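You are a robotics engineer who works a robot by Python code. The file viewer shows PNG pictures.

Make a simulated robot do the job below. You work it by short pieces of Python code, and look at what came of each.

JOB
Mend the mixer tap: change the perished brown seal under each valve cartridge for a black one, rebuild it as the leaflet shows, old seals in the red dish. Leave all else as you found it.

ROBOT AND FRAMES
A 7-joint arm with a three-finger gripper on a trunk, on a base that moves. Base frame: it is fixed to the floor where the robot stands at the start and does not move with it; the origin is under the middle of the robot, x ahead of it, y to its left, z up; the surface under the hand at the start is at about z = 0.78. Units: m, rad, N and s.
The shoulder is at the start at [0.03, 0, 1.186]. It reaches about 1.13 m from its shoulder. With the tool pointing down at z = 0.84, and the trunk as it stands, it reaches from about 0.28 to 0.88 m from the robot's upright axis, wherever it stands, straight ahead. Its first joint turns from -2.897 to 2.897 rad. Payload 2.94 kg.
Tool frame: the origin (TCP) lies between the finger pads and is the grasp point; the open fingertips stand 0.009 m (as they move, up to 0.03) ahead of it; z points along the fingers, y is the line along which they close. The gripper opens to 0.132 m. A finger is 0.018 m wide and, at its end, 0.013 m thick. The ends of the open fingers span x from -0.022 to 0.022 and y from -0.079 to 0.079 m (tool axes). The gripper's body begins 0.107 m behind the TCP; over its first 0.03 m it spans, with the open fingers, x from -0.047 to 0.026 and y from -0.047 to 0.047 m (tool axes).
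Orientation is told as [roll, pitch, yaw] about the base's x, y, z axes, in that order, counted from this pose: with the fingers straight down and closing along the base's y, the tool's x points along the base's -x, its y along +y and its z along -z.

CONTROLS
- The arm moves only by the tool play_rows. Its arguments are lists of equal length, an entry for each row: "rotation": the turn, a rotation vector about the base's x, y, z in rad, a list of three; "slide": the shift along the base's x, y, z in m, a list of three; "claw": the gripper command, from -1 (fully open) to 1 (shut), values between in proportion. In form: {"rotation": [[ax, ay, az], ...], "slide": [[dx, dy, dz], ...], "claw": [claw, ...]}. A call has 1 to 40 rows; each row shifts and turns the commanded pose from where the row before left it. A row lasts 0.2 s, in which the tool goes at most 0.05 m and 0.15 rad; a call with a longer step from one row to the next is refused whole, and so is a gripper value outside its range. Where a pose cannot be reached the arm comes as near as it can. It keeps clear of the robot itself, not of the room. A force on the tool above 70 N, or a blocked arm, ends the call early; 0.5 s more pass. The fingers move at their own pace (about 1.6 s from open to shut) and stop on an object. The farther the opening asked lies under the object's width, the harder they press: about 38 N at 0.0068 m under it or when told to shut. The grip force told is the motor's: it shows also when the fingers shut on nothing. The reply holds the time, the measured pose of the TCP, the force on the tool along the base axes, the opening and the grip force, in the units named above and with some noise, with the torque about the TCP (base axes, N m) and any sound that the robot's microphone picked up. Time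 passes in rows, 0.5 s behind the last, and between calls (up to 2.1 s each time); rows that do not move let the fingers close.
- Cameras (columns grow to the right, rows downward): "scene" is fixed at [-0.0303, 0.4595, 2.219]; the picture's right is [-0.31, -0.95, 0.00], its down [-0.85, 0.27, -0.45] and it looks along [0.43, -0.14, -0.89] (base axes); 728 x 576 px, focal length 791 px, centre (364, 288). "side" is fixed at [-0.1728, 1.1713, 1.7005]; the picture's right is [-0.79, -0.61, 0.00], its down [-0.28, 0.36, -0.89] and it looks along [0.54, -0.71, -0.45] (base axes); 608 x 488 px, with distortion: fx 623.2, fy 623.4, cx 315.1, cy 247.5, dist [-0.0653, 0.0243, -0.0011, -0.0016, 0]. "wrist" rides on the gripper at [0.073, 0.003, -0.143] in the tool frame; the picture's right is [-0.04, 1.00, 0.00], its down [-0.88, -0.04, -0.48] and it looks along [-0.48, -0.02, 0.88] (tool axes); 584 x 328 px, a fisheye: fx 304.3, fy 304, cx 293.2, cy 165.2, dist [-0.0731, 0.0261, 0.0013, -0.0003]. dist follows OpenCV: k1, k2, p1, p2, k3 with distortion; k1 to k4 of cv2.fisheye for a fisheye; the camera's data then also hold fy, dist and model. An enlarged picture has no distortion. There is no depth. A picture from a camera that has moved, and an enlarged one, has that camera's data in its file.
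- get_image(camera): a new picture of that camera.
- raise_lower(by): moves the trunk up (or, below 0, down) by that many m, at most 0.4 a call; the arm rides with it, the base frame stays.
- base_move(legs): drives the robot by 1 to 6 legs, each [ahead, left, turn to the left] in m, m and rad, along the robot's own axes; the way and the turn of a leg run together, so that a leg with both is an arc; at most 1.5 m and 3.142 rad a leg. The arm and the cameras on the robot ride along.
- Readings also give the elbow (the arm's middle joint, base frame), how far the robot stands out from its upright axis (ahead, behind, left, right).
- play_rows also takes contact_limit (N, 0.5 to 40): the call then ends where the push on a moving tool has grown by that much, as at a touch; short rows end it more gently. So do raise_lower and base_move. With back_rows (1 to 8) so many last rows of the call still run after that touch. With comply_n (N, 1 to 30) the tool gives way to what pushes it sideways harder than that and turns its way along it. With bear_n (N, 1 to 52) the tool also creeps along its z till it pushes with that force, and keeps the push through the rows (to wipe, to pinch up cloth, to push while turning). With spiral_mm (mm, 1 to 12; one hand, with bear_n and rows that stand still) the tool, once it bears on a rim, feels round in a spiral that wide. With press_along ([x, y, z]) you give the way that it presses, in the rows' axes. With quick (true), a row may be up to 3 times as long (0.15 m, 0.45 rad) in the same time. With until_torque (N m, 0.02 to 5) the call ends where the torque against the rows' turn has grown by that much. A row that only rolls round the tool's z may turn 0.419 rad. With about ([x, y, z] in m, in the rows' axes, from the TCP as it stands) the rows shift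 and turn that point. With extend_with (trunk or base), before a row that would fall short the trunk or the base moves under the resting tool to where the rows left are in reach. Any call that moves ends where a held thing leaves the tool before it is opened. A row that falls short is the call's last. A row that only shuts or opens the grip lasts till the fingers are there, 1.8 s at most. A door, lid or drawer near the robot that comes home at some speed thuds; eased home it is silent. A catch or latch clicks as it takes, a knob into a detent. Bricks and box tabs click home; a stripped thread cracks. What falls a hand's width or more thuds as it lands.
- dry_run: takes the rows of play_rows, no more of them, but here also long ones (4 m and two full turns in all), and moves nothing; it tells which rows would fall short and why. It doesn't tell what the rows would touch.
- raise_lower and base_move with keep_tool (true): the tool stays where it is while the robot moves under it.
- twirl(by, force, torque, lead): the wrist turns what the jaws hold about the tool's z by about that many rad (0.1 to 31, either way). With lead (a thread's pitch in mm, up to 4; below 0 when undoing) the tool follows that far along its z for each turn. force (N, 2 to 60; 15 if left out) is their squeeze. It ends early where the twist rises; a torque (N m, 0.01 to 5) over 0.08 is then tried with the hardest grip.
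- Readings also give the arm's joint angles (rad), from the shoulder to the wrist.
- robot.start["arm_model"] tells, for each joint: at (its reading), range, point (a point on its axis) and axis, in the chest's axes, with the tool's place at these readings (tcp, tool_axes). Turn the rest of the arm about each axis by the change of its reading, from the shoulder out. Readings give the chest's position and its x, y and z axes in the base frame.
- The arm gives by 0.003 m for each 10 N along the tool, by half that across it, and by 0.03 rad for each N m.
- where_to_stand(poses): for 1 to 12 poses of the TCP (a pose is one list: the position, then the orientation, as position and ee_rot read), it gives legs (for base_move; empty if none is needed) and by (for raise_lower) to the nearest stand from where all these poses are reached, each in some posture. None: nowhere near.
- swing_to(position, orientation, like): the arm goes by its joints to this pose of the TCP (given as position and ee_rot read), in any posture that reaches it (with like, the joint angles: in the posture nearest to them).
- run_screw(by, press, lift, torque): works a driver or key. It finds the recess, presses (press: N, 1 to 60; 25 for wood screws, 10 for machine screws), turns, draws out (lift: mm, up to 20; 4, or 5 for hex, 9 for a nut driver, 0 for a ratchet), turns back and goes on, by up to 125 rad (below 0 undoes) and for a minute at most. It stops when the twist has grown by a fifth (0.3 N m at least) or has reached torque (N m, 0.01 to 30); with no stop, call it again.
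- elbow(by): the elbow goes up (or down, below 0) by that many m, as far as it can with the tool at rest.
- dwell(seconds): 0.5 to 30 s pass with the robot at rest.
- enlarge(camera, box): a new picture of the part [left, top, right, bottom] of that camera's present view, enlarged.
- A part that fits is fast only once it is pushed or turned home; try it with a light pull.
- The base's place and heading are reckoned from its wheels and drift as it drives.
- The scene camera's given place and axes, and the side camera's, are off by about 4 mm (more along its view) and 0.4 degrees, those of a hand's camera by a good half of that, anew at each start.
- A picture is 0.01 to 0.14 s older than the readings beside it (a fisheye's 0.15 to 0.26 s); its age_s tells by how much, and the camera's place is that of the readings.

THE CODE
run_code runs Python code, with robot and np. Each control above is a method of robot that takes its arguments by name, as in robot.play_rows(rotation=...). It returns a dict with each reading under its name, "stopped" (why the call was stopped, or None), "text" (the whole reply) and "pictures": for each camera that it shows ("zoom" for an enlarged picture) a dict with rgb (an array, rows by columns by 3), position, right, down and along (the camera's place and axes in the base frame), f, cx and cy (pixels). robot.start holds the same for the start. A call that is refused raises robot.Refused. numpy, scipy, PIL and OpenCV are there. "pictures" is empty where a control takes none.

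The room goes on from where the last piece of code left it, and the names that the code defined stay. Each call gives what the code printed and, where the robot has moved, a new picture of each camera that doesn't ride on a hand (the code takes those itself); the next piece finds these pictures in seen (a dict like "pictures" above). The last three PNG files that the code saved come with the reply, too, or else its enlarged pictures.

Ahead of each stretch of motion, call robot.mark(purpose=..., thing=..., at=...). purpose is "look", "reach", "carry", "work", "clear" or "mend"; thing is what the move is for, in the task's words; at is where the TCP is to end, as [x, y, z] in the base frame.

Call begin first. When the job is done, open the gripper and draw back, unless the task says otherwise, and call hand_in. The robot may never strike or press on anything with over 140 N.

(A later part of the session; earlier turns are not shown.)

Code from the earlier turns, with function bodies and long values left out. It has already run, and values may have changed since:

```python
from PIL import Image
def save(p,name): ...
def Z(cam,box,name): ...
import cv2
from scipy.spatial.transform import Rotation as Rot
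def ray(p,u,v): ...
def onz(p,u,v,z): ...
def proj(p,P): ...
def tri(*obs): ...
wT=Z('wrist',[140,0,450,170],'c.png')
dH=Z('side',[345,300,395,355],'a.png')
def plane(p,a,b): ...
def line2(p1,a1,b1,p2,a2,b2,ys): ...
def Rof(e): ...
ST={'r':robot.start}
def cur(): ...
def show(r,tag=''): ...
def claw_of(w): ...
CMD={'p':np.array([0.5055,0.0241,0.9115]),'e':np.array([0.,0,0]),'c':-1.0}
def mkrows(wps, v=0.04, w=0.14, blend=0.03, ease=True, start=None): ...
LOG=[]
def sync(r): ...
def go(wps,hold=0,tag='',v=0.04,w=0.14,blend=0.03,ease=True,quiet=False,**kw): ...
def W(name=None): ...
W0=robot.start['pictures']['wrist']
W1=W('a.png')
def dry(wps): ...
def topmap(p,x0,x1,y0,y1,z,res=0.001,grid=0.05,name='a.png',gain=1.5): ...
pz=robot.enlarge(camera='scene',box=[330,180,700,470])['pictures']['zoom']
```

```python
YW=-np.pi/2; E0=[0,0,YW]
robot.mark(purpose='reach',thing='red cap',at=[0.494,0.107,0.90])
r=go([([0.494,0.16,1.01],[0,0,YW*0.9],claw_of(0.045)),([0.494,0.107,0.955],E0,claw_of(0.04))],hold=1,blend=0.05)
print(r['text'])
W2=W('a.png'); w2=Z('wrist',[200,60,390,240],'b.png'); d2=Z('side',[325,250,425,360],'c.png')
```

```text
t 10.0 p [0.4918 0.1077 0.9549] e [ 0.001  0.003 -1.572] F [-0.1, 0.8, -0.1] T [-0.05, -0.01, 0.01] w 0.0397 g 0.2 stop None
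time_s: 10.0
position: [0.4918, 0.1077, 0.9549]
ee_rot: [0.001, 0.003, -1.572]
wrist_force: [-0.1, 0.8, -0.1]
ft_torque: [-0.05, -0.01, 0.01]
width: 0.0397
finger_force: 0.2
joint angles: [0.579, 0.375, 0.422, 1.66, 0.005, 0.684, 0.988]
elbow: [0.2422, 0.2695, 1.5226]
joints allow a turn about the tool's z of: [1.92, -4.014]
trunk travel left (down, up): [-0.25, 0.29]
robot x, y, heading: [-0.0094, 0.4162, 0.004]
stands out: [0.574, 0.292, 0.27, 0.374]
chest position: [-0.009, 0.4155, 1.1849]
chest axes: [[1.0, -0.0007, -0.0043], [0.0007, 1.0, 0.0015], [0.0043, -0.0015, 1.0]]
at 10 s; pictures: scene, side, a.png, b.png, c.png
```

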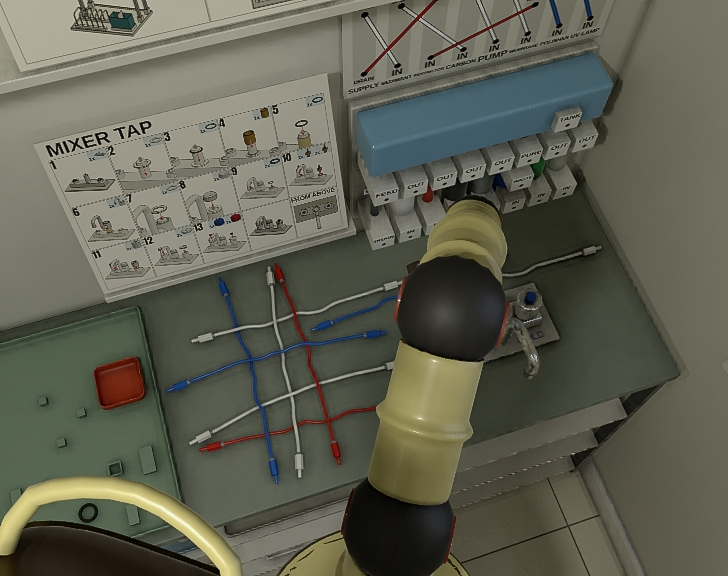

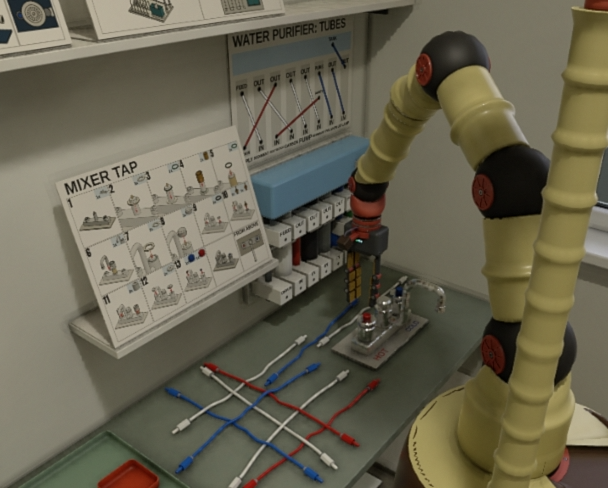

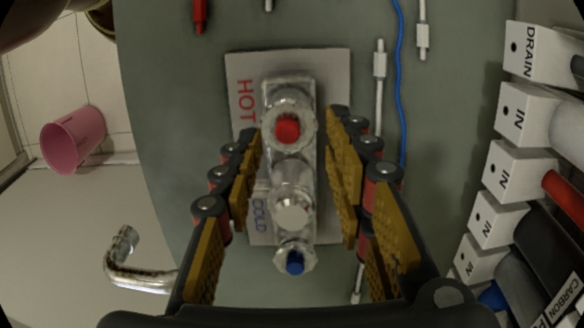

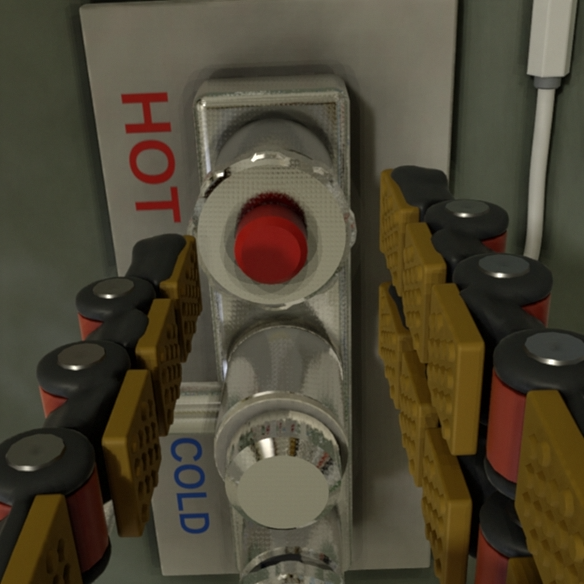

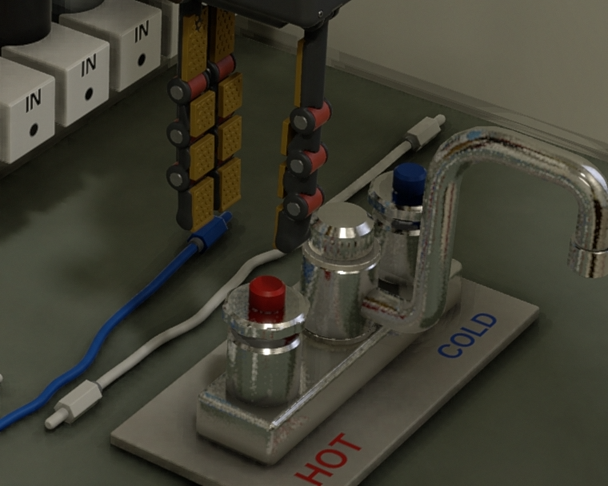

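```python
w2r=Z('wrist',[255,95,325,165],'a.png'); w2b=Z('wrist',[262,228,332,298],'b.png'); d2f=Z('side',[340,285,395,345],'c.png')
for p in (w2r,w2b,d2f): print({k:v for k,v in p.items() if k!='rgb'})
for i in range(3):
    r=robot.get_image(camera='wrist'); print(r['text'], r['pictures']['wrist']['position'])
```

```text
{'position': array([0.4963, 0.1804, 1.1005]), 'right': array([ 0.9991, -0.0434, -0.0023]), 'down': array([-0.0372, -0.8809,  0.4719]), 'along': array([-0.0226, -0.4713, -0.8817]), 'f': 2178.6, 'cx': 315.7, 'cy': 551.2, 'age_s': 0.171}
{'position': array([0.4963, 0.1804, 1.1005]), 'right': array([ 0.9991, -0.0434, -0.0023]), 'down': array([-0.0372, -0.8809,  0.4719]), 'along': array([-0.0226, -0.4713, -0.8817]), 'f': 2178.6, 'cx': 261.6, 'cy': -457.7, 'age_s': 0.171}
{'position': array([-0.1728,  1.1713,  1.7005]), 'right': array([-0.7934, -0.6087,  0.    ]), 'down': array([-0.2766,  0.3605, -0.8908]), 'along': array([ 0.5422, -0.7068, -0.4544]), 'f': 5026.3, 'cx': -120.1, 'cy': -302.7, 'age_s': 0.142}
taken [0.4963 0.1804 1.1005]
taken [0.4963 0.1804 1.1005]
taken [0.4963 0.1804 1.1005]
at 10 s; pictures: a.png, b.png, c.png
```

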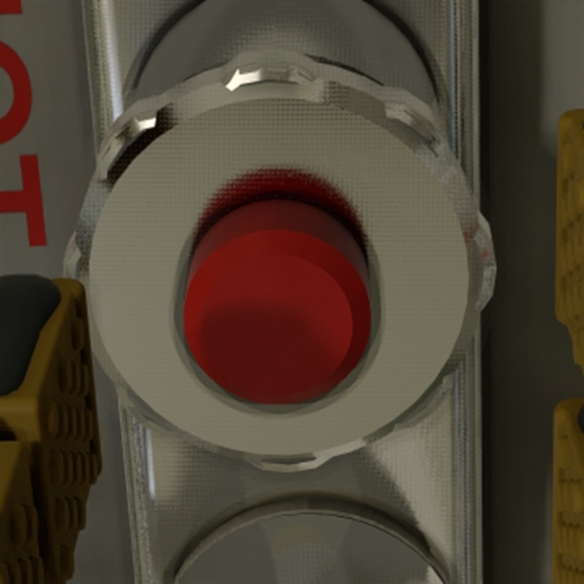

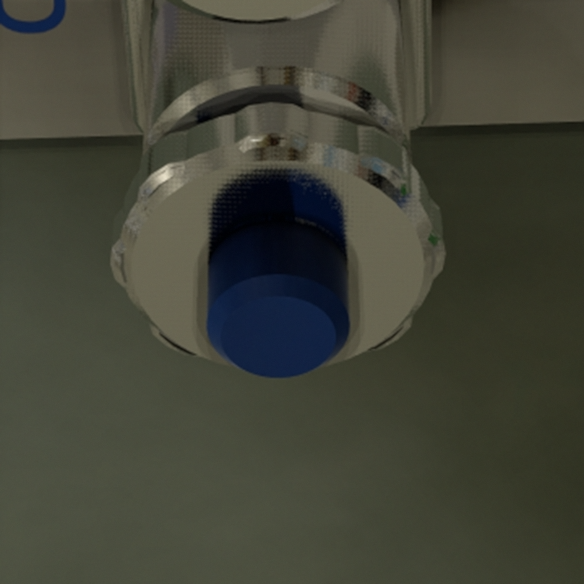

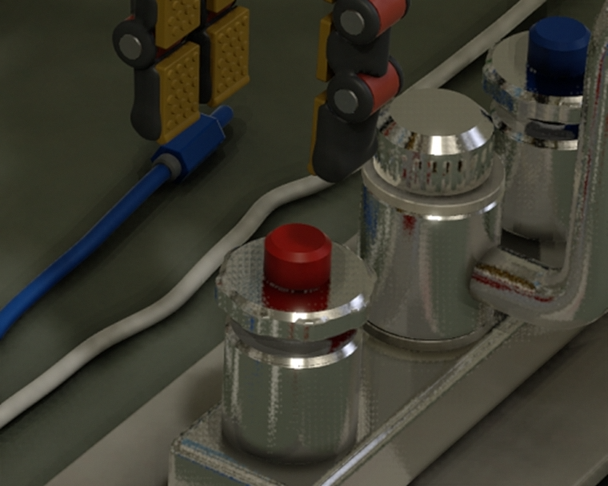

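```python
print('red',tri((w2r,277,326),(d2f,298,239)),'blue',tri((w2b,278,336),(d2f,560,30)))
for z in (0.874,0.878,0.882):
    a=onz(w2r,277,326,z);b=onz(w2b,278,336,z)
    print(z,a,b,np.linalg.norm(a-b),'dia',np.linalg.norm(onz(w2r,184,316,z-0.002)-onz(w2r,371,316,z-0.002)),'start',onz(wT,472,362,z),onz(wT,105,379,z))
def totool(r,P): return Rof(r['ee_rot']).T@(np.array(P)-np.array(r['position']))
def onplane(p,u,v,n,P0):
    o,d=ray(p,u,v);n=np.array(n,float);return o+d*((np.array(P0)-o)@n)/(d@n)
r=ST['r']
for uv in [(163,140),(198,121),(213,106),(249,86)]:
    print('side',totool(r,onplane(d2f,*uv,[1,0,0],[0.4918+0.02,0,0])))
print('tip corner',totool(r,tri((d2f,163,140),(w2r,560,112))[0]),tri((d2f,163,140),(w2r,560,112))[1])
Rt=Rof(r['ee_rot'])
print('wrist f1',totool(r,onplane(w2r,560,112,Rt[:,1],r['position']+Rt[:,1]*0.01985)))
print('wrist thumb',totool(r,onplane(w2r,84,281,Rt[:,1],r['position']-Rt[:,1]*0.01985)))
```

```text
red (array([0.4911, 0.094 , 0.8792]), array([0.0049, 0.0049])) blue (array([ 0.4893, -0.0511,  0.8865]), array([0.0052, 0.0052]))
0.874 [0.4874 0.088  0.874 ] [ 0.4872 -0.0725  0.874 ] 0.16053236936128523 dia 0.021032551772197542 start [0.4956 0.1047 0.874 ] [ 0.4961 -0.0547  0.874 ]
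0.878 [0.4876 0.0897 0.878 ] [ 0.4873 -0.068   0.878 ] 0.15769736063084314 dia 0.020664367058461065 start [0.4942 0.103  0.878 ] [ 0.4947 -0.0529  0.878 ]
0.882 [0.4877 0.0913 0.882 ] [ 0.4875 -0.0636  0.882 ] 0.15486235190040099 dia 0.020296182344724533 start [0.4929 0.1013 0.882 ] [ 0.4933 -0.0511  0.882 ]
side [0.0372 0.0199 0.0255]
side [0.0192 0.0199 0.0279]
side [0.0115 0.02   0.0266]
side [-0.0075  0.02    0.0289]
tip corner [0.0201 0.0259 0.0358] [0.0045 0.0045]
wrist f1 [0.0253 0.0199 0.0096]
wrist thumb [ 0.0026 -0.0198  0.0383]
at 10 s; pictures: none, as the robot has not moved
```

```python
sync(ST['r']); CMD['e']=np.array(E0,float)
robot.mark(purpose='reach',thing='red cap',at=[0.486,0.091,0.897])
r=go([([0.4865,0.093,0.935],E0,claw_of(0.032)),([0.4858,0.0908,0.910],E0,claw_of(0.032))],hold=1,v=0.025,blend=0.015)
w3=Z('wrist',[245,105,335,195],'a.png'); d3=Z('side',[340,285,395,345],'b.png')
```

```text
t 11.3 p [0.4876 0.0903 0.9109] e [-0.001  0.005 -1.572] F [-0.3, 0.2, 0.4] T [-0.01, 0.0, -0.01] w 0.0328 g 0.0 stop None
at 11 s; pictures: scene, side, a.png, b.png
```

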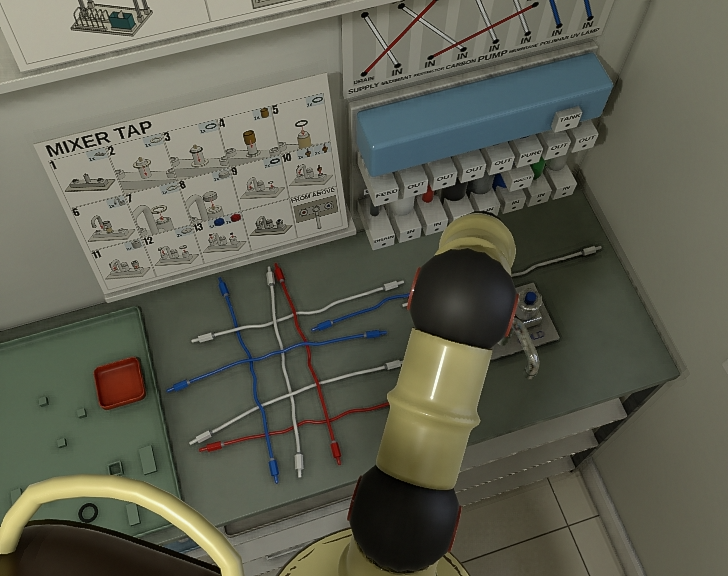

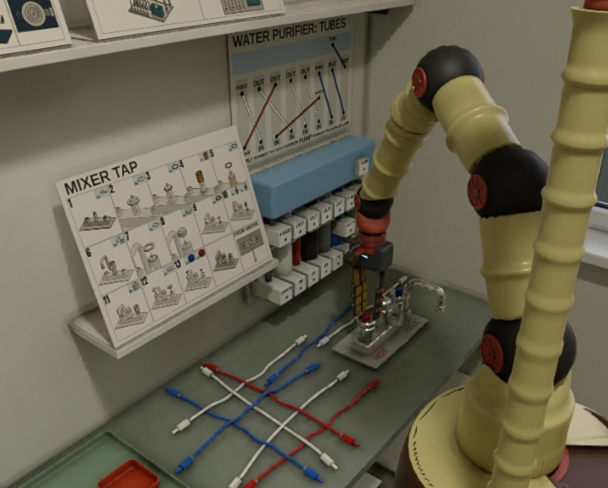

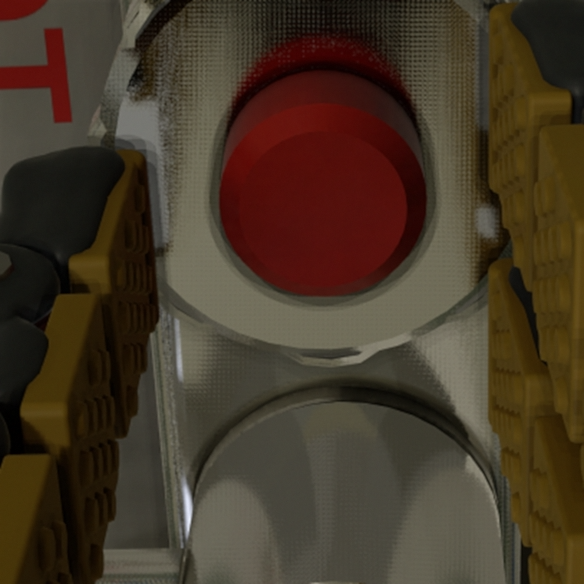

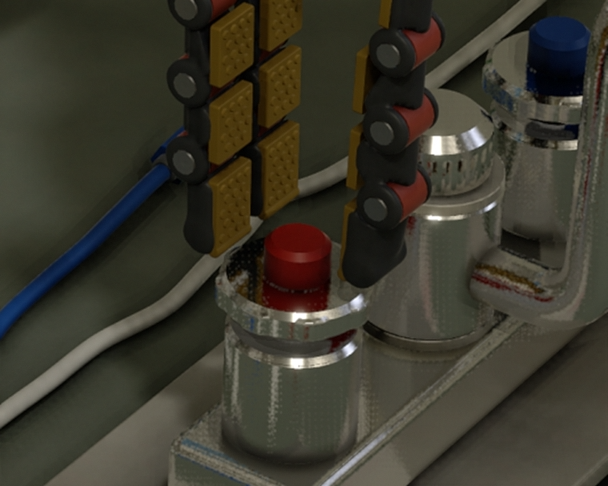

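```python
CMD['p']=np.array([0.488,0.0901,0.9101])
def bright(p,name,g=1.8):
    Image.fromarray(np.clip((p['rgb']/255.)**0.8*255*g*0.8,0,255).astype('u1')).save(name)
w3b=Z('wrist',[240,95,340,195],'a.png'); bright(w3b,'a.png')
d3b=Z('side',[352,298,384,326],'b.png'); bright(d3b,'b.png')
r=ST['r']
print(tri((w2r,277,326),(w3,322,213)))
for z in (0.878,0.882,0.886,0.89): print(z,onz(w3,322,213,z),onz(w2r,277,326,z),np.linalg.norm(onz(w3,220,200,z-0.002)-onz(w3,426,198,z-0.002)))
```

```text
(array([0.4886, 0.1029, 0.9119]), array([0.0006, 0.0006]))
0.878 [0.4878 0.0882 0.878 ] [0.4876 0.0897 0.878 ] 0.020798654226968916
0.882 [0.4879 0.0899 0.882 ] [0.4877 0.0913 0.882 ] 0.020337997433459064
0.886 [0.4879 0.0915 0.886 ] [0.4879 0.0929 0.886 ] 0.019877340639949264
0.89 [0.488  0.0932 0.89  ] [0.488  0.0945 0.89  ] 0.019416683846439412
at 11 s; pictures: a.png, b.png
```

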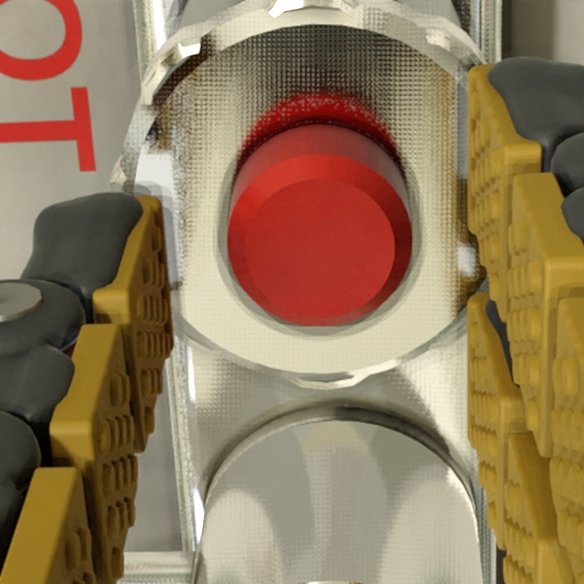

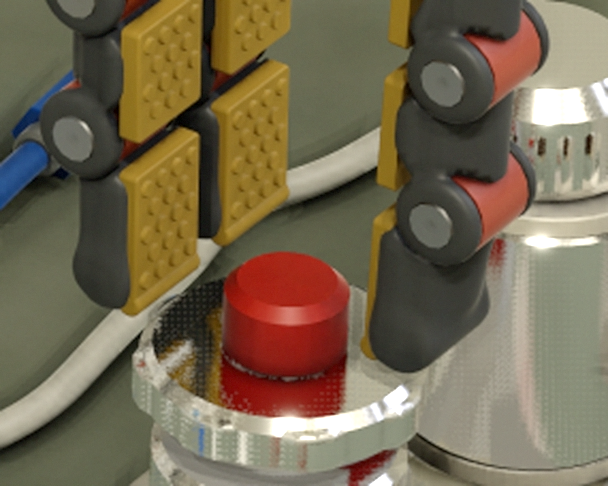

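```python
from scipy.optimize import least_squares
r=ST['r']; Pt=np.array(r['position']); Rt=Rof(r['ee_rot']); hw=0.0328/2; T=0.029
def shifted(p,d): q=dict(p); q['position']=np.array(p['position'])+d; return q
side_obs=[((0.022,hw,T),(131,316)),((0.004,hw,T),(199,268)),((-0.004,hw,T),(222,246)),((-0.022,hw,T),(289,198))]
f=lambda d: np.concatenate([proj(shifted(d3b,d),Pt+Rt@np.array(a))-b for a,b in side_obs]+[d*100])
sd=least_squares(f,np.zeros(3)); print('side shift',sd.x,sd.fun)
print('thumb pred',proj(shifted(d3b,sd.x),Pt+Rt@np.array([0.009,-hw,T])))
wr_obs=[((0.022,hw,T),(468,66)),((0.004,hw,T),(468,228)),((-0.004,hw,T),(468,296)),((0.009,-hw,T),(160,195)),((-0.009,-hw,T),(174,346))]
f=lambda d: np.concatenate([proj(shifted(w3b,d),Pt+Rt@np.array(a))-b for a,b in wr_obs]+[d*300])
wd=least_squares(f,np.zeros(3)); print('wrist shift (tool)',Rt.T@wd.x,wd.fun)
P,res=tri((shifted(d3b,sd.x),287,279),(shifted(w3b,wd.x),319,254)); print(P,res,'tool',totool(r,P))
```

```text
side shift [ 0.0004 -0.0154 -0.0014] [ 1.8561  0.8222 -2.364  -0.4834  2.6332 -0.1268 -2.1433 -0.2293  0.0418 -1.5353 -0.1438]
thumb pred [353.4149 351.3075]
wrist shift (tool) [ 0.0017 -0.      0.0017] [-0.0486 -0.9198 -0.2692 -0.2393 -0.3608 -0.6532  0.614   0.9148  0.0554  0.932  -0.01    0.5186 -0.4932]
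[0.4878 0.0935 0.8856] [0.0002 0.0002] tool [0.003  0.0002 0.0253]
at 11 s; pictures: none, as the robot has not moved
```

```python
def grip(w,n=3,tag='grip',**kw):
    c=claw_of(w)
    r=robot.play_rows(rotation=[[0,0,0]]*n,slide=[[0,0,0]]*n,claw=[c]*n,**kw); CMD['c']=c; ST['r']=r; LOG.append(r['text']); show(r,tag); return r
r=go([([0.488,0.0931,0.9032],E0,claw_of(0.028))],v=0.01,contact_limit=6)
r=grip(0.015)
print(r['text'])
d=Z('side',[352,298,384,326],'b.png'); bright(d,'b.png'); w=Z('wrist',[240,95,340,195],'a.png'); bright(w,'a.png')
```

```text
t 12.2 p [0.4884 0.0937 0.9036] e [-0.001  0.    -1.57 ] F [0.5, -0.1, 0.4] T [0.01, -0.03, -0.04] w 0.0275 g 0.1 stop None
grip t 13.8 p [0.4876 0.0936 0.9032] e [-0.004  0.001 -1.572] F [-3.8, 0.3, 0.1] T [0.0, 0.16, 0.01] w 0.0192 g 18.1 stop None
time_s: 13.8
position: [0.4876, 0.0936, 0.9032]
ee_rot: [-0.004, 0.001, -1.572]
wrist_force: [-3.8, 0.3, 0.1]
mean force: [-2.07, -0.45, 0.17]
ft_torque: [0.0, 0.16, 0.01]
width: 0.0192
finger_force: 18.1
joint angles: [0.602, 0.45, 0.461, 1.628, 0.0, 0.6, 0.969]
elbow: [0.2637, 0.2444, 1.4908]
joints allow a turn about the tool's z of: [1.92, -3.84]
trunk travel left (down, up): [-0.25, 0.29]
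robot x, y, heading: [-0.0094, 0.4162, 0.004]
stands out: [0.569, 0.292, 0.27, 0.387]
chest position: [-0.0091, 0.4147, 1.1846]
chest axes: [[1.0, -0.0008, -0.0037], [0.0008, 1.0, 0.0018], [0.0037, -0.0018, 1.0]]
at 14 s; pictures: scene, side, b.png, a.png
```

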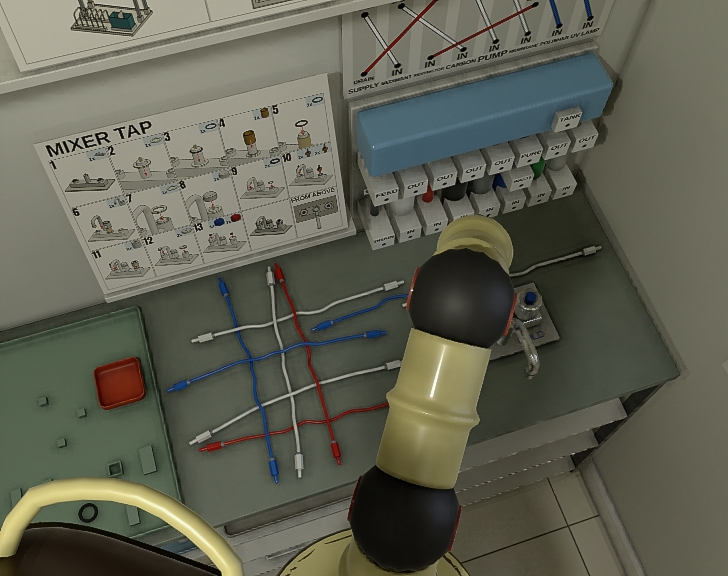

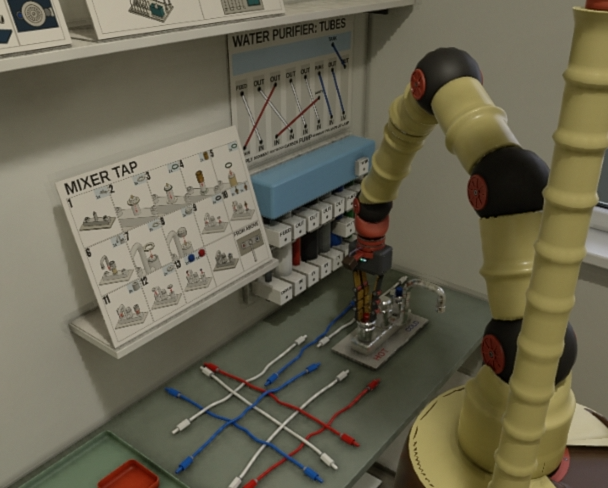

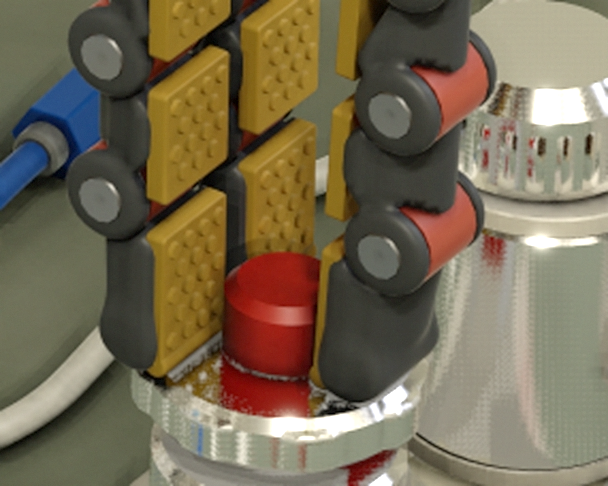

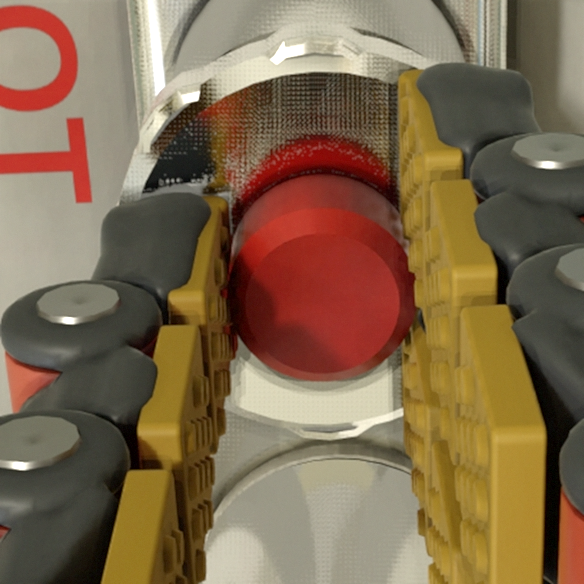

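```python
robot.mark(purpose='work',thing='red cap',at=[0.4875,0.0931,0.915])
r=go([([0.4875,0.0931,0.9132],E0)],v=0.002,ease=False,contact_limit=14)
print(r['text'])
d=Z('side',[352,298,384,326],'b.png'); bright(d,'b.png'); w=Z('wrist',[240,95,340,195],'a.png'); bright(w,'a.png')
```

```text
t 15.4 p [0.488  0.092  0.9137] e [ 0.    -0.001 -1.571] F [-0.4, 0.0, 0.2] T [0.0, 0.04, 0.02] w 0.0186 g 17.5 stop None
time_s: 15.4
position: [0.488, 0.092, 0.9137]
ee_rot: [0.0, -0.001, -1.571]
wrist_force: [-0.4, 0.0, 0.2]
ft_torque: [0.0, 0.04, 0.02]
width: 0.0186
finger_force: 17.5
joint angles: [0.604, 0.435, 0.454, 1.634, 0.002, 0.616, 0.965]
elbow: [0.256, 0.2515, 1.4942]
joints allow a turn about the tool's z of: [1.92, -3.84]
trunk travel left (down, up): [-0.25, 0.29]
robot x, y, heading: [-0.0094, 0.4162, 0.004]
stands out: [0.569, 0.292, 0.27, 0.388]
chest position: [-0.0081, 0.4157, 1.1861]
chest axes: [[1.0, -0.0007, -0.0043], [0.0007, 1.0, 0.0016], [0.0043, -0.0016, 1.0]]
heard: pop
at 15 s; pictures: scene, side, b.png, a.png
```

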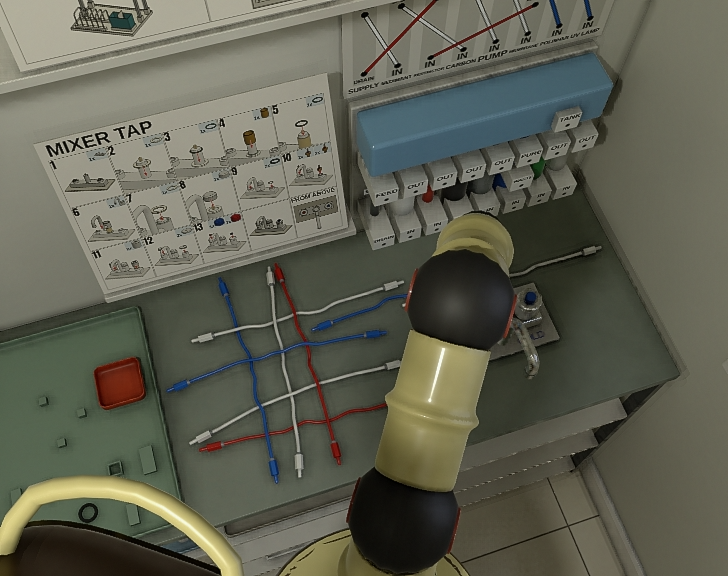

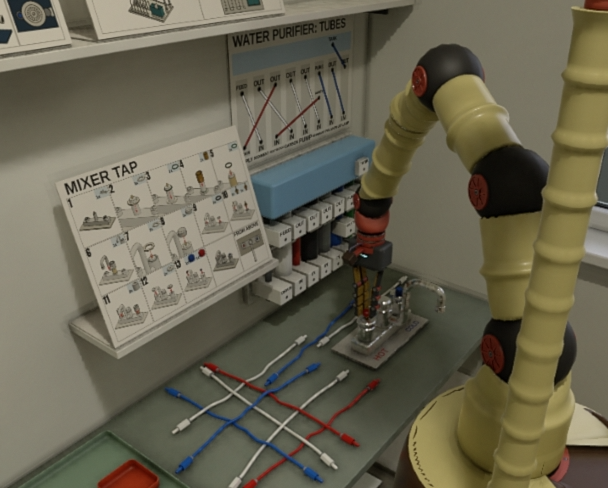

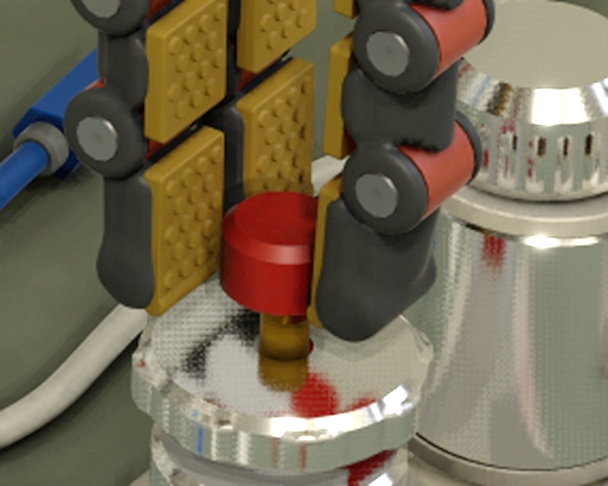

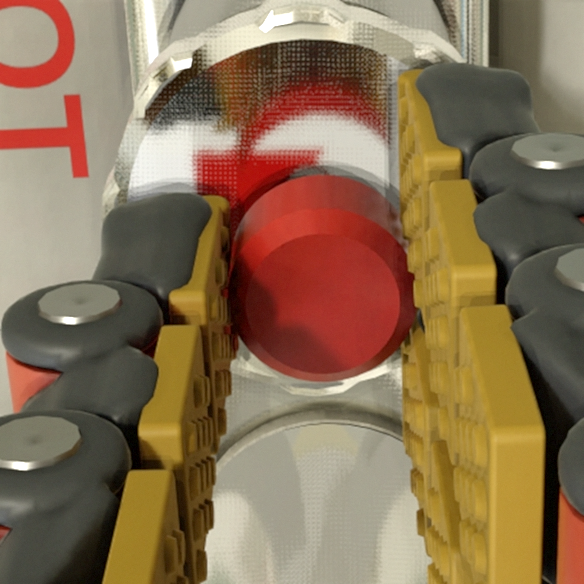

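```python
def camR(p): return np.array([p['right'],p['down'],p['along']]).T
for nm,p,pc,ec in [('W0',W0,[0.5055,0.0241,0.9115],[0,0,0]),('w2',w2r,[0.494,0.107,0.955],E0),('w3',w3,[0.488,0.0901,0.9101],E0),('w',w,[0.4875,0.0931,0.9132],E0)]:
    Rt=Rof(ec); print(nm,Rt.T@(p['position']-np.array(pc)),Rot.from_matrix(Rt.T@camR(p)).as_rotvec())
print(totool(ST['r'],w['position']),Rot.from_matrix(Rof(ST['r']['ee_rot']).T@camR(w)).as_rotvec())
REC={'capH':dict(fit=np.array([0.4875,0.0931,0.9032]))}
robot.mark(purpose='carry',thing='red cap',at=[0.335,0.285,0.812])
r=go([([0.4875,0.0931,0.945],E0),([0.335,0.285,0.90],E0),([0.335,0.285,0.826],E0)],blend=0.03)
wc1=W('a.png')
r=go([([0.335,0.285,0.802],E0)],v=0.002,ease=False,contact_limit=2.5); print(r['text'])
```

```text
W0 [ 0.0721  0.0041 -0.1454] [-0.3811 -0.3996  1.5799]
w2 [ 0.0734  0.0023 -0.1455] [-0.3771 -0.3976  1.578 ]
w3 [ 0.0731  0.0029 -0.1465] [-0.3748 -0.3983  1.5774]
w [ 0.073   0.0042 -0.1454] [-0.3808 -0.3997  1.5766]
[ 0.074   0.0037 -0.145 ] [-0.38   -0.3989  1.5765]
 t 18.4 p [0.335  0.2854 0.828 ] e [-0.002 -0.001 -1.571] F [-0.6, 0.5, 0.0] T [0.03, 0.0, -0.03] w 0.0186 g 17.8 stop None
 t 21.3 p [0.3363 0.2853 0.8086] e [-0.002 -0.001 -1.571] F [0.8, 0.0, 0.3] T [0.0, 0.01, 0.01] w 0.0186 g 18.0 stop stopped in row 12: the force on the tool changed by as much as was asked; the commanded pose now lies on the row's line, as far along as the tool got
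time_s: 21.3
position: [0.3363, 0.2853, 0.8086]
ee_rot: [-0.002, -0.001, -1.571]
wrist_force: [0.8, 0.0, 0.3]
ft_torque: [0.0, 0.01, 0.01]
width: 0.0186
finger_force: 18.0
joint angles: [0.394, 0.257, 0.761, 2.046, 0.007, 0.077, 1.168]
elbow: [0.2615, 0.3159, 1.487]
joints allow a turn about the tool's z of: [4.538, -6.283]
trunk travel left (down, up): [-0.253, 0.287]
robot x, y, heading: [-0.0094, 0.4162, 0.004]
stands out: [0.407, 0.292, 0.27, 0.27]
chest position: [-0.0092, 0.4181, 1.1888]
chest axes: [[1.0, -0.0007, -0.0034], [0.0007, 1.0, 0.0003], [0.0034, -0.0003, 1.0]]
stopped in row 12: the force on the tool changed by as much as was asked; the commanded pose now lies on the row's line, as far along as the tool got
at 21 s; pictures: scene, side, a.png
```

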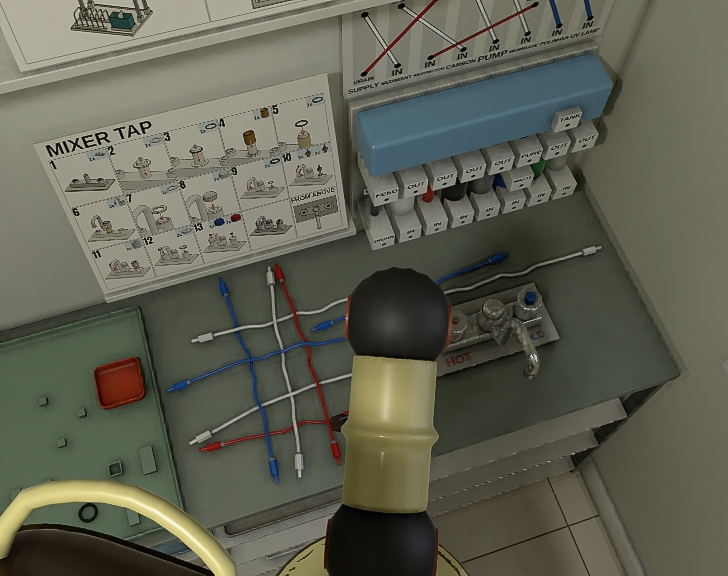

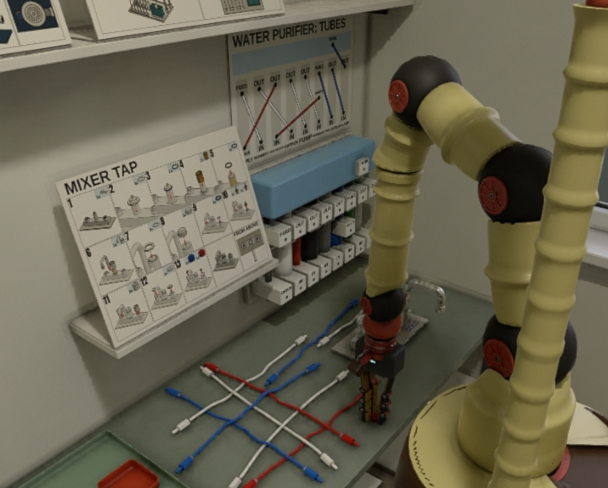

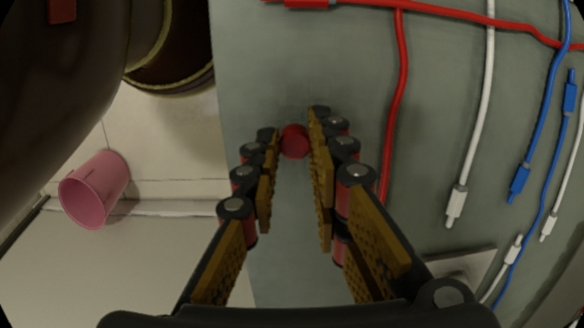

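```python
CMD['p']=np.array([0.335,0.285,0.8086]); CMD['e']=np.array(E0,float)
REC['capH']['spot']=CMD['p'].copy()
def sync(r,Q=None):
    m=np.array(r['position'],float)
    if Q is not None and 'row\'s line' in r['stopped']:
        e=np.array(r['ee_rot'],float)
        best=None
        for i in range(len(Q)-1):
            a=np.r_[Q[i,:3],Q[i,5]*0.05];b=np.r_[Q[i+1,:3],Q[i+1,5]*0.05]
            y=e[2]+2*np.pi*np.round((Q[i,5]-e[2])/(2*np.pi)); mm=np.r_[m,y*0.05]
            t=np.clip((mm-a)@(b-a)/max((b-a)@(b-a),1e-12),-0.5 if i==0 else 0,1); d=np.linalg.norm(a+t*(b-a)-mm)
            if best is None or d<best[0]: best=(d,Q[i]+t*(Q[i+1]-Q[i]))
        CMD['p']=best[1][:3].copy();CMD['e']=best[1][3:6].copy(); return
    CMD['p']=m; e=np.array(r['ee_rot'],float)
    e[2]+=2*np.pi*np.round((CMD['e'][2]-e[2])/(2*np.pi)); CMD['e']=e
def show(r,tag=''):
    ex=[l for l in r['text'].split('\n') if l.startswith(('heard','mean force'))]
    print(tag,'t',r['time_s'],'p',np.array(r['position']),'d',np.round((np.array(r['position'])-CMD['p'])*1000,1),'e',np.array(r['ee_rot']),'F',r['wrist_force'],'T',r['ft_torque'],'w',r['width'],'g',r['finger_force'],ex,'STOP '+r['stopped'] if r['stopped'] else '')
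def go(wps,hold=0,tag='',v=0.04,w=0.14,blend=0.03,ease=True,quiet=False,**kw):
    rows,Q=mkrows(wps,v,w,blend,ease)
    for i in range(hold):
        rows['rotation'].append([0,0,0]);rows['slide'].append([0,0,0]);rows['claw'].append(rows['claw'][-1])
    r=robot.play_rows(**rows,**kw); ST['r']=r; LOG.append(r['text'])
    CMD['p']=Q[-1,:3].copy();CMD['e']=Q[-1,3:6].copy();CMD['c']=float(Q[-1,6])
    if r['stopped']: sync(r,Q)
    if not quiet: show(r,tag)
    return r
SD=np.array([0.0004,-0.0154,-0.0014])
def circ(im,p,c,rad,col=(0,255,0),n=72,axisR=None):
    a=np.linspace(0,2*np.pi,n+1); pts=np.array([proj(p,np.array(c)+rad*np.array([np.cos(t),np.sin(t),0])) for t in a])
    for q in pts: cv2.circle(im,(int(round(q[0])),int(round(q[1]))),1,col,-1)
def brt(p,g=1.5): return np.ascontiguousarray(np.clip((p['rgb']/255.)**0.8*255*g*0.8,0,255).astype('u1'))
AH=np.array([0.4878,0.0933])
pp=shifted(dH,SD); im=brt(pp)
for z,rad in [(0.8856,0.008),(0.8736,0.010),(0.8726,0.0235),(0.8656,0.0235),(0.856,0.0205),(0.817,0.0205)]: circ(im,pp,[*AH,z],rad)
Image.fromarray(im).resize((1216,972),Image.LANCZOS).save('a.png')
robot.mark(purpose='clear',thing='red cap',at=[0.335,0.285,0.86])
r=grip(0.03,n=1)
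```

```text
grip t 22.1 p [0.3355 0.2844 0.8091] d [ 0.5 -0.6  0.5] e [-0.002 -0.001 -1.571] F [-1.1, -1.3, 3.6] T [-0.03, 0.01, -0.01] w 0.0299 g 0.1 ['mean force: [-0.42, -0.47, 2.24]']
at 22 s; pictures: scene, side, a.png
```

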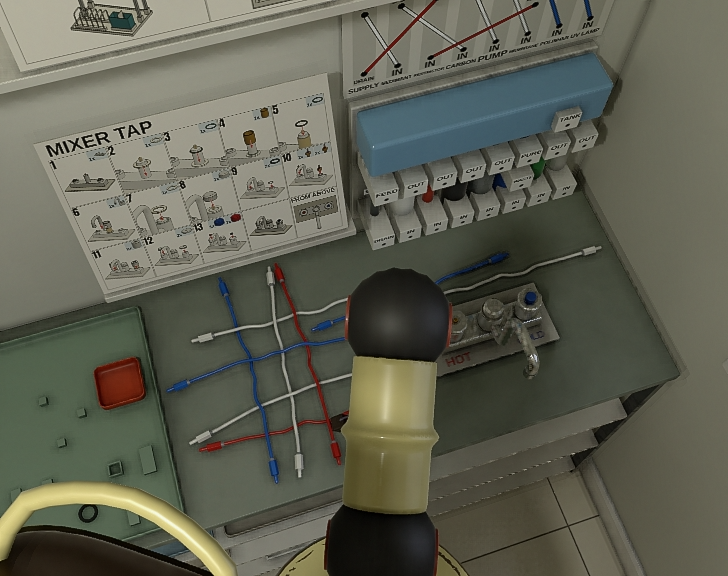

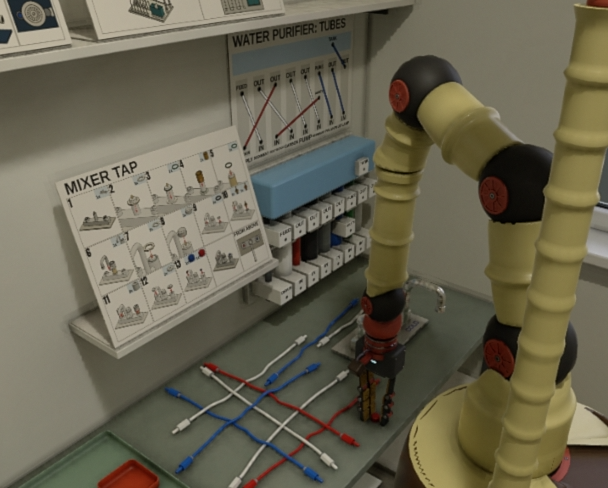

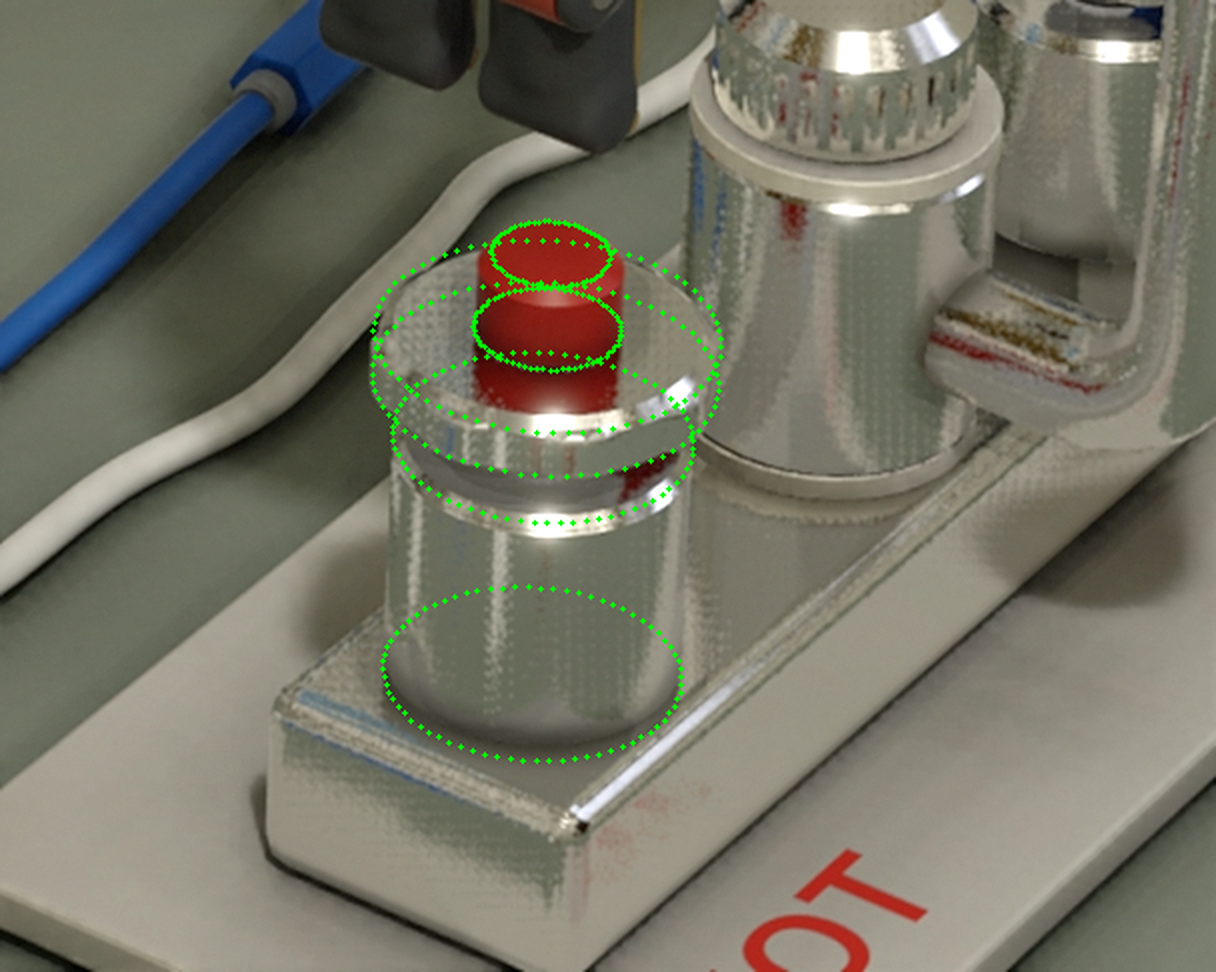

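```python
robot.mark(purpose='reach',thing='hot handle',at=[*AH,0.8955])
r=go([([0.335,0.285,0.87],E0,claw_of(0.034)),([*AH,0.955],E0,claw_of(0.064)),([*AH,0.925],E0)],blend=0.03)
w4=Z('wrist',[245,90,345,190],'a.png'); bright(w4,'a.png',1.4); d=Z('side',[348,298,388,334],'b.png'); bright(d,'b.png',1.5)
```

```text
t 24.5 p [0.489  0.0912 0.9251] d [ 1.2 -2.1  0.1] e [ 0.     0.006 -1.571] F [1.0, 0.2, -0.3] T [-0.01, 0.0, 0.0] w 0.0641 g 0.1 []
at 24 s; pictures: scene, side, a.png, b.png
```

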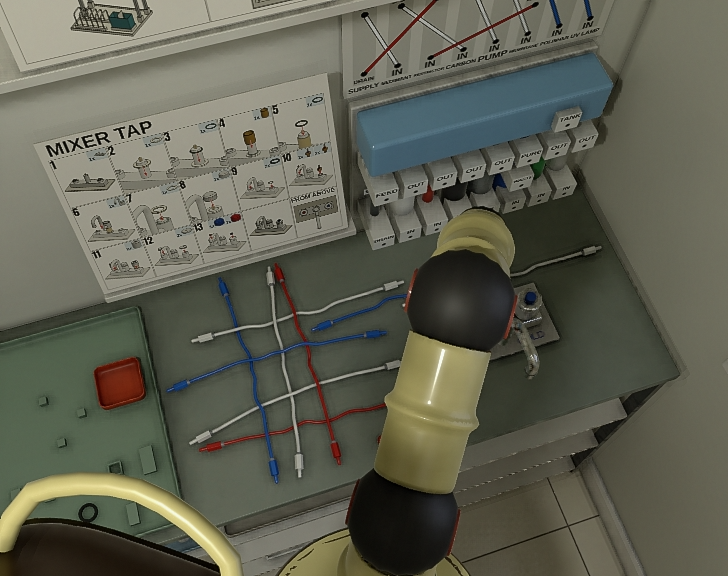

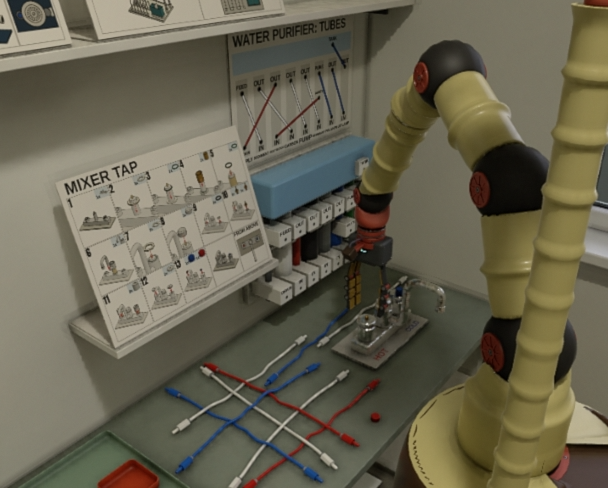

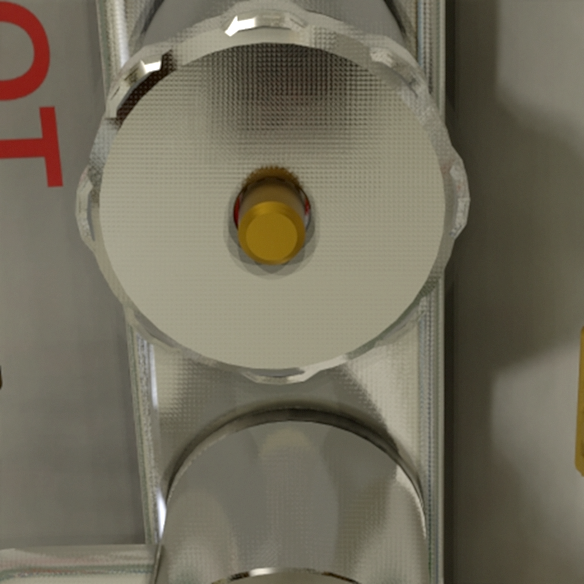

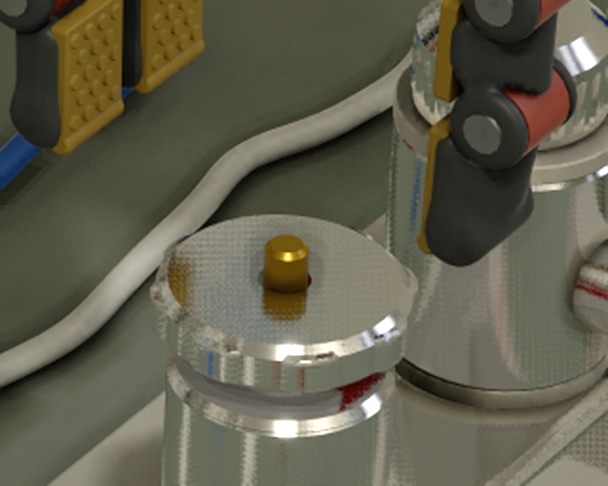

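```python
def wcal(p):
    Rt=camR(p)@Rot.from_rotvec([-0.379,-0.399,1.5775]).as_matrix().T
    return shifted(p,Rt@np.array([0.0017,0,0.0017]))
print('stem',onz(wcal(w4),272,236,0.881),'handle',onz(wcal(w4),273,206,0.8736),'cam-implied tcp',w4['position']-Rof(E0)@np.array([0.073,0.0035,-0.1455]))
r=go([([*AH,0.8955],E0,claw_of(0.058))],v=0.015,hold=1)
r=grip(0.044)
d=Z('side',[348,298,388,334],'b.png'); bright(d,'b.png',1.5);w=Z('wrist',[235,85,355,205],'a.png'); bright(w,'a.png',1.4)
```

```text
stem [0.4896 0.0942 0.881 ] handle [0.4897 0.0951 0.8736] cam-implied tcp [0.4899 0.0932 0.9241]
 t 26.1 p [0.488  0.0922 0.8954] d [ 0.2 -1.1 -0.1] e [-0.005 -0.001 -1.571] F [-0.1, 0.1, -0.2] T [0.03, 0.01, 0.0] w 0.0585 g 0.1 [] 
grip t 27.5 p [0.4869 0.0926 0.8951] d [-0.9 -0.7 -0.4] e [-0.005 -0.001 -1.571] F [0.4, -0.2, -0.9] T [0.03, 0.0, -0.02] w 0.0444 g 0.1 ['mean force: [-0.21, -0.02, -0.04]']
at 28 s; pictures: scene, side, b.png, a.png
```

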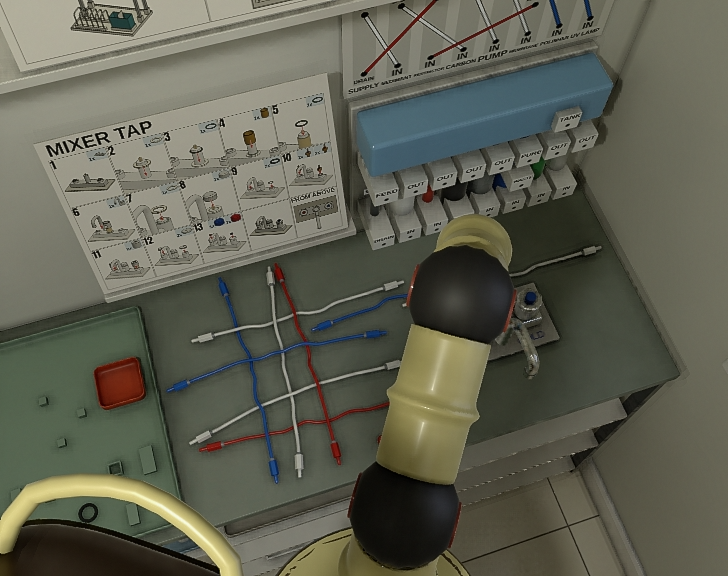

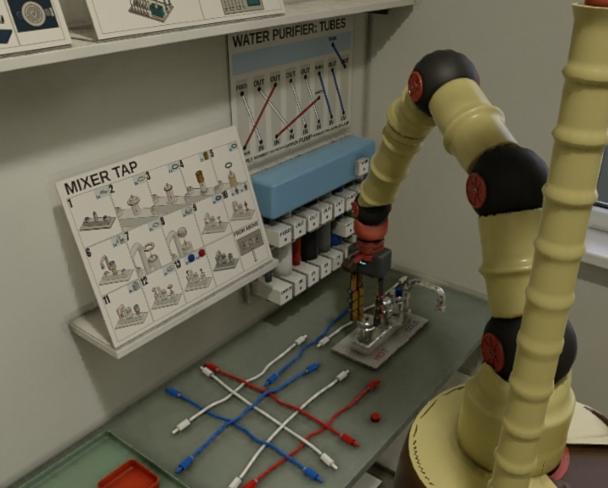

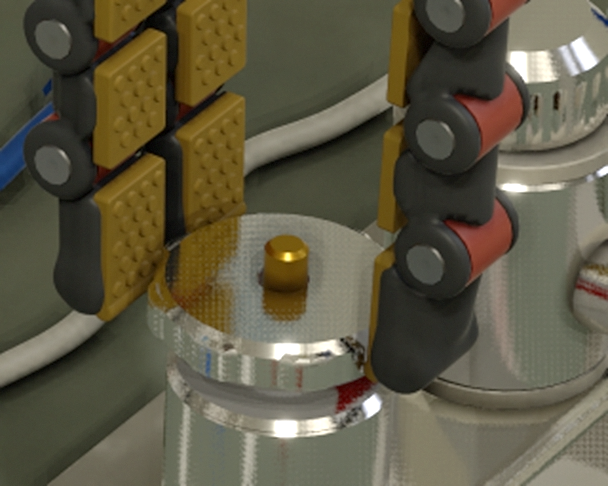

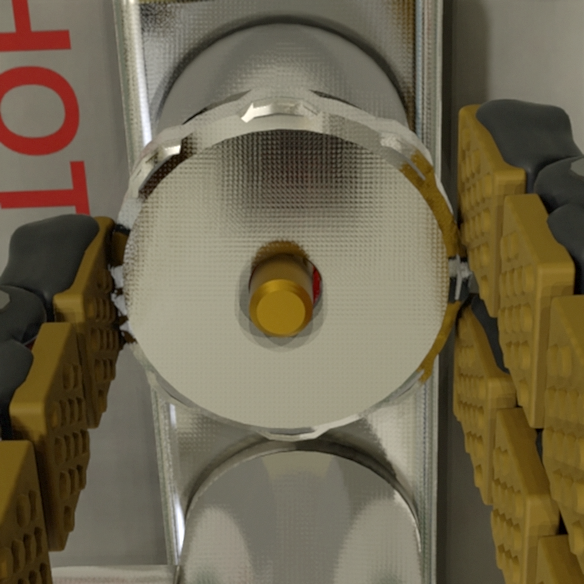

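```python
r=grip(0.039,n=2)
w5=Z('wrist',[235,85,355,205],'a.png'); bright(w5,'a.png',1.4)
REC['handleH']=dict(fit=CMD['p'].copy(),w=r['width'])
if r['finger_force']>8:
    robot.mark(purpose='work',thing='hot handle',at=[*AH,0.915])
    r=go([([*AH,0.9155],E0)],v=0.004,ease=False,contact_limit=14)
d=Z('side',[348,298,388,334],'b.png'); bright(d,'b.png',1.5);w=Z('wrist',[235,85,355,205],'c.png'); bright(w,'c.png',1.4)
```

```text
grip t 28.7 p [0.4866 0.0925 0.8954] d [-1.2 -0.8 -0.1] e [-0.001 -0.002 -1.57 ] F [-1.2, -1.1, 0.5] T [0.01, 0.07, 0.0] w 0.0438 g 21.0 ['mean force: [-0.46, 0.05, -0.1]'] 
 t 30.3 p [0.4876 0.0941 0.9151] d [-0.2  0.8 -0.4] e [ 0.001 -0.002 -1.568] F [-0.2, -1.0, -0.3] T [-0.02, -0.02, -0.03] w 0.0438 g 20.8 []
at 30 s; pictures: scene, side, a.png, b.png, c.png
```

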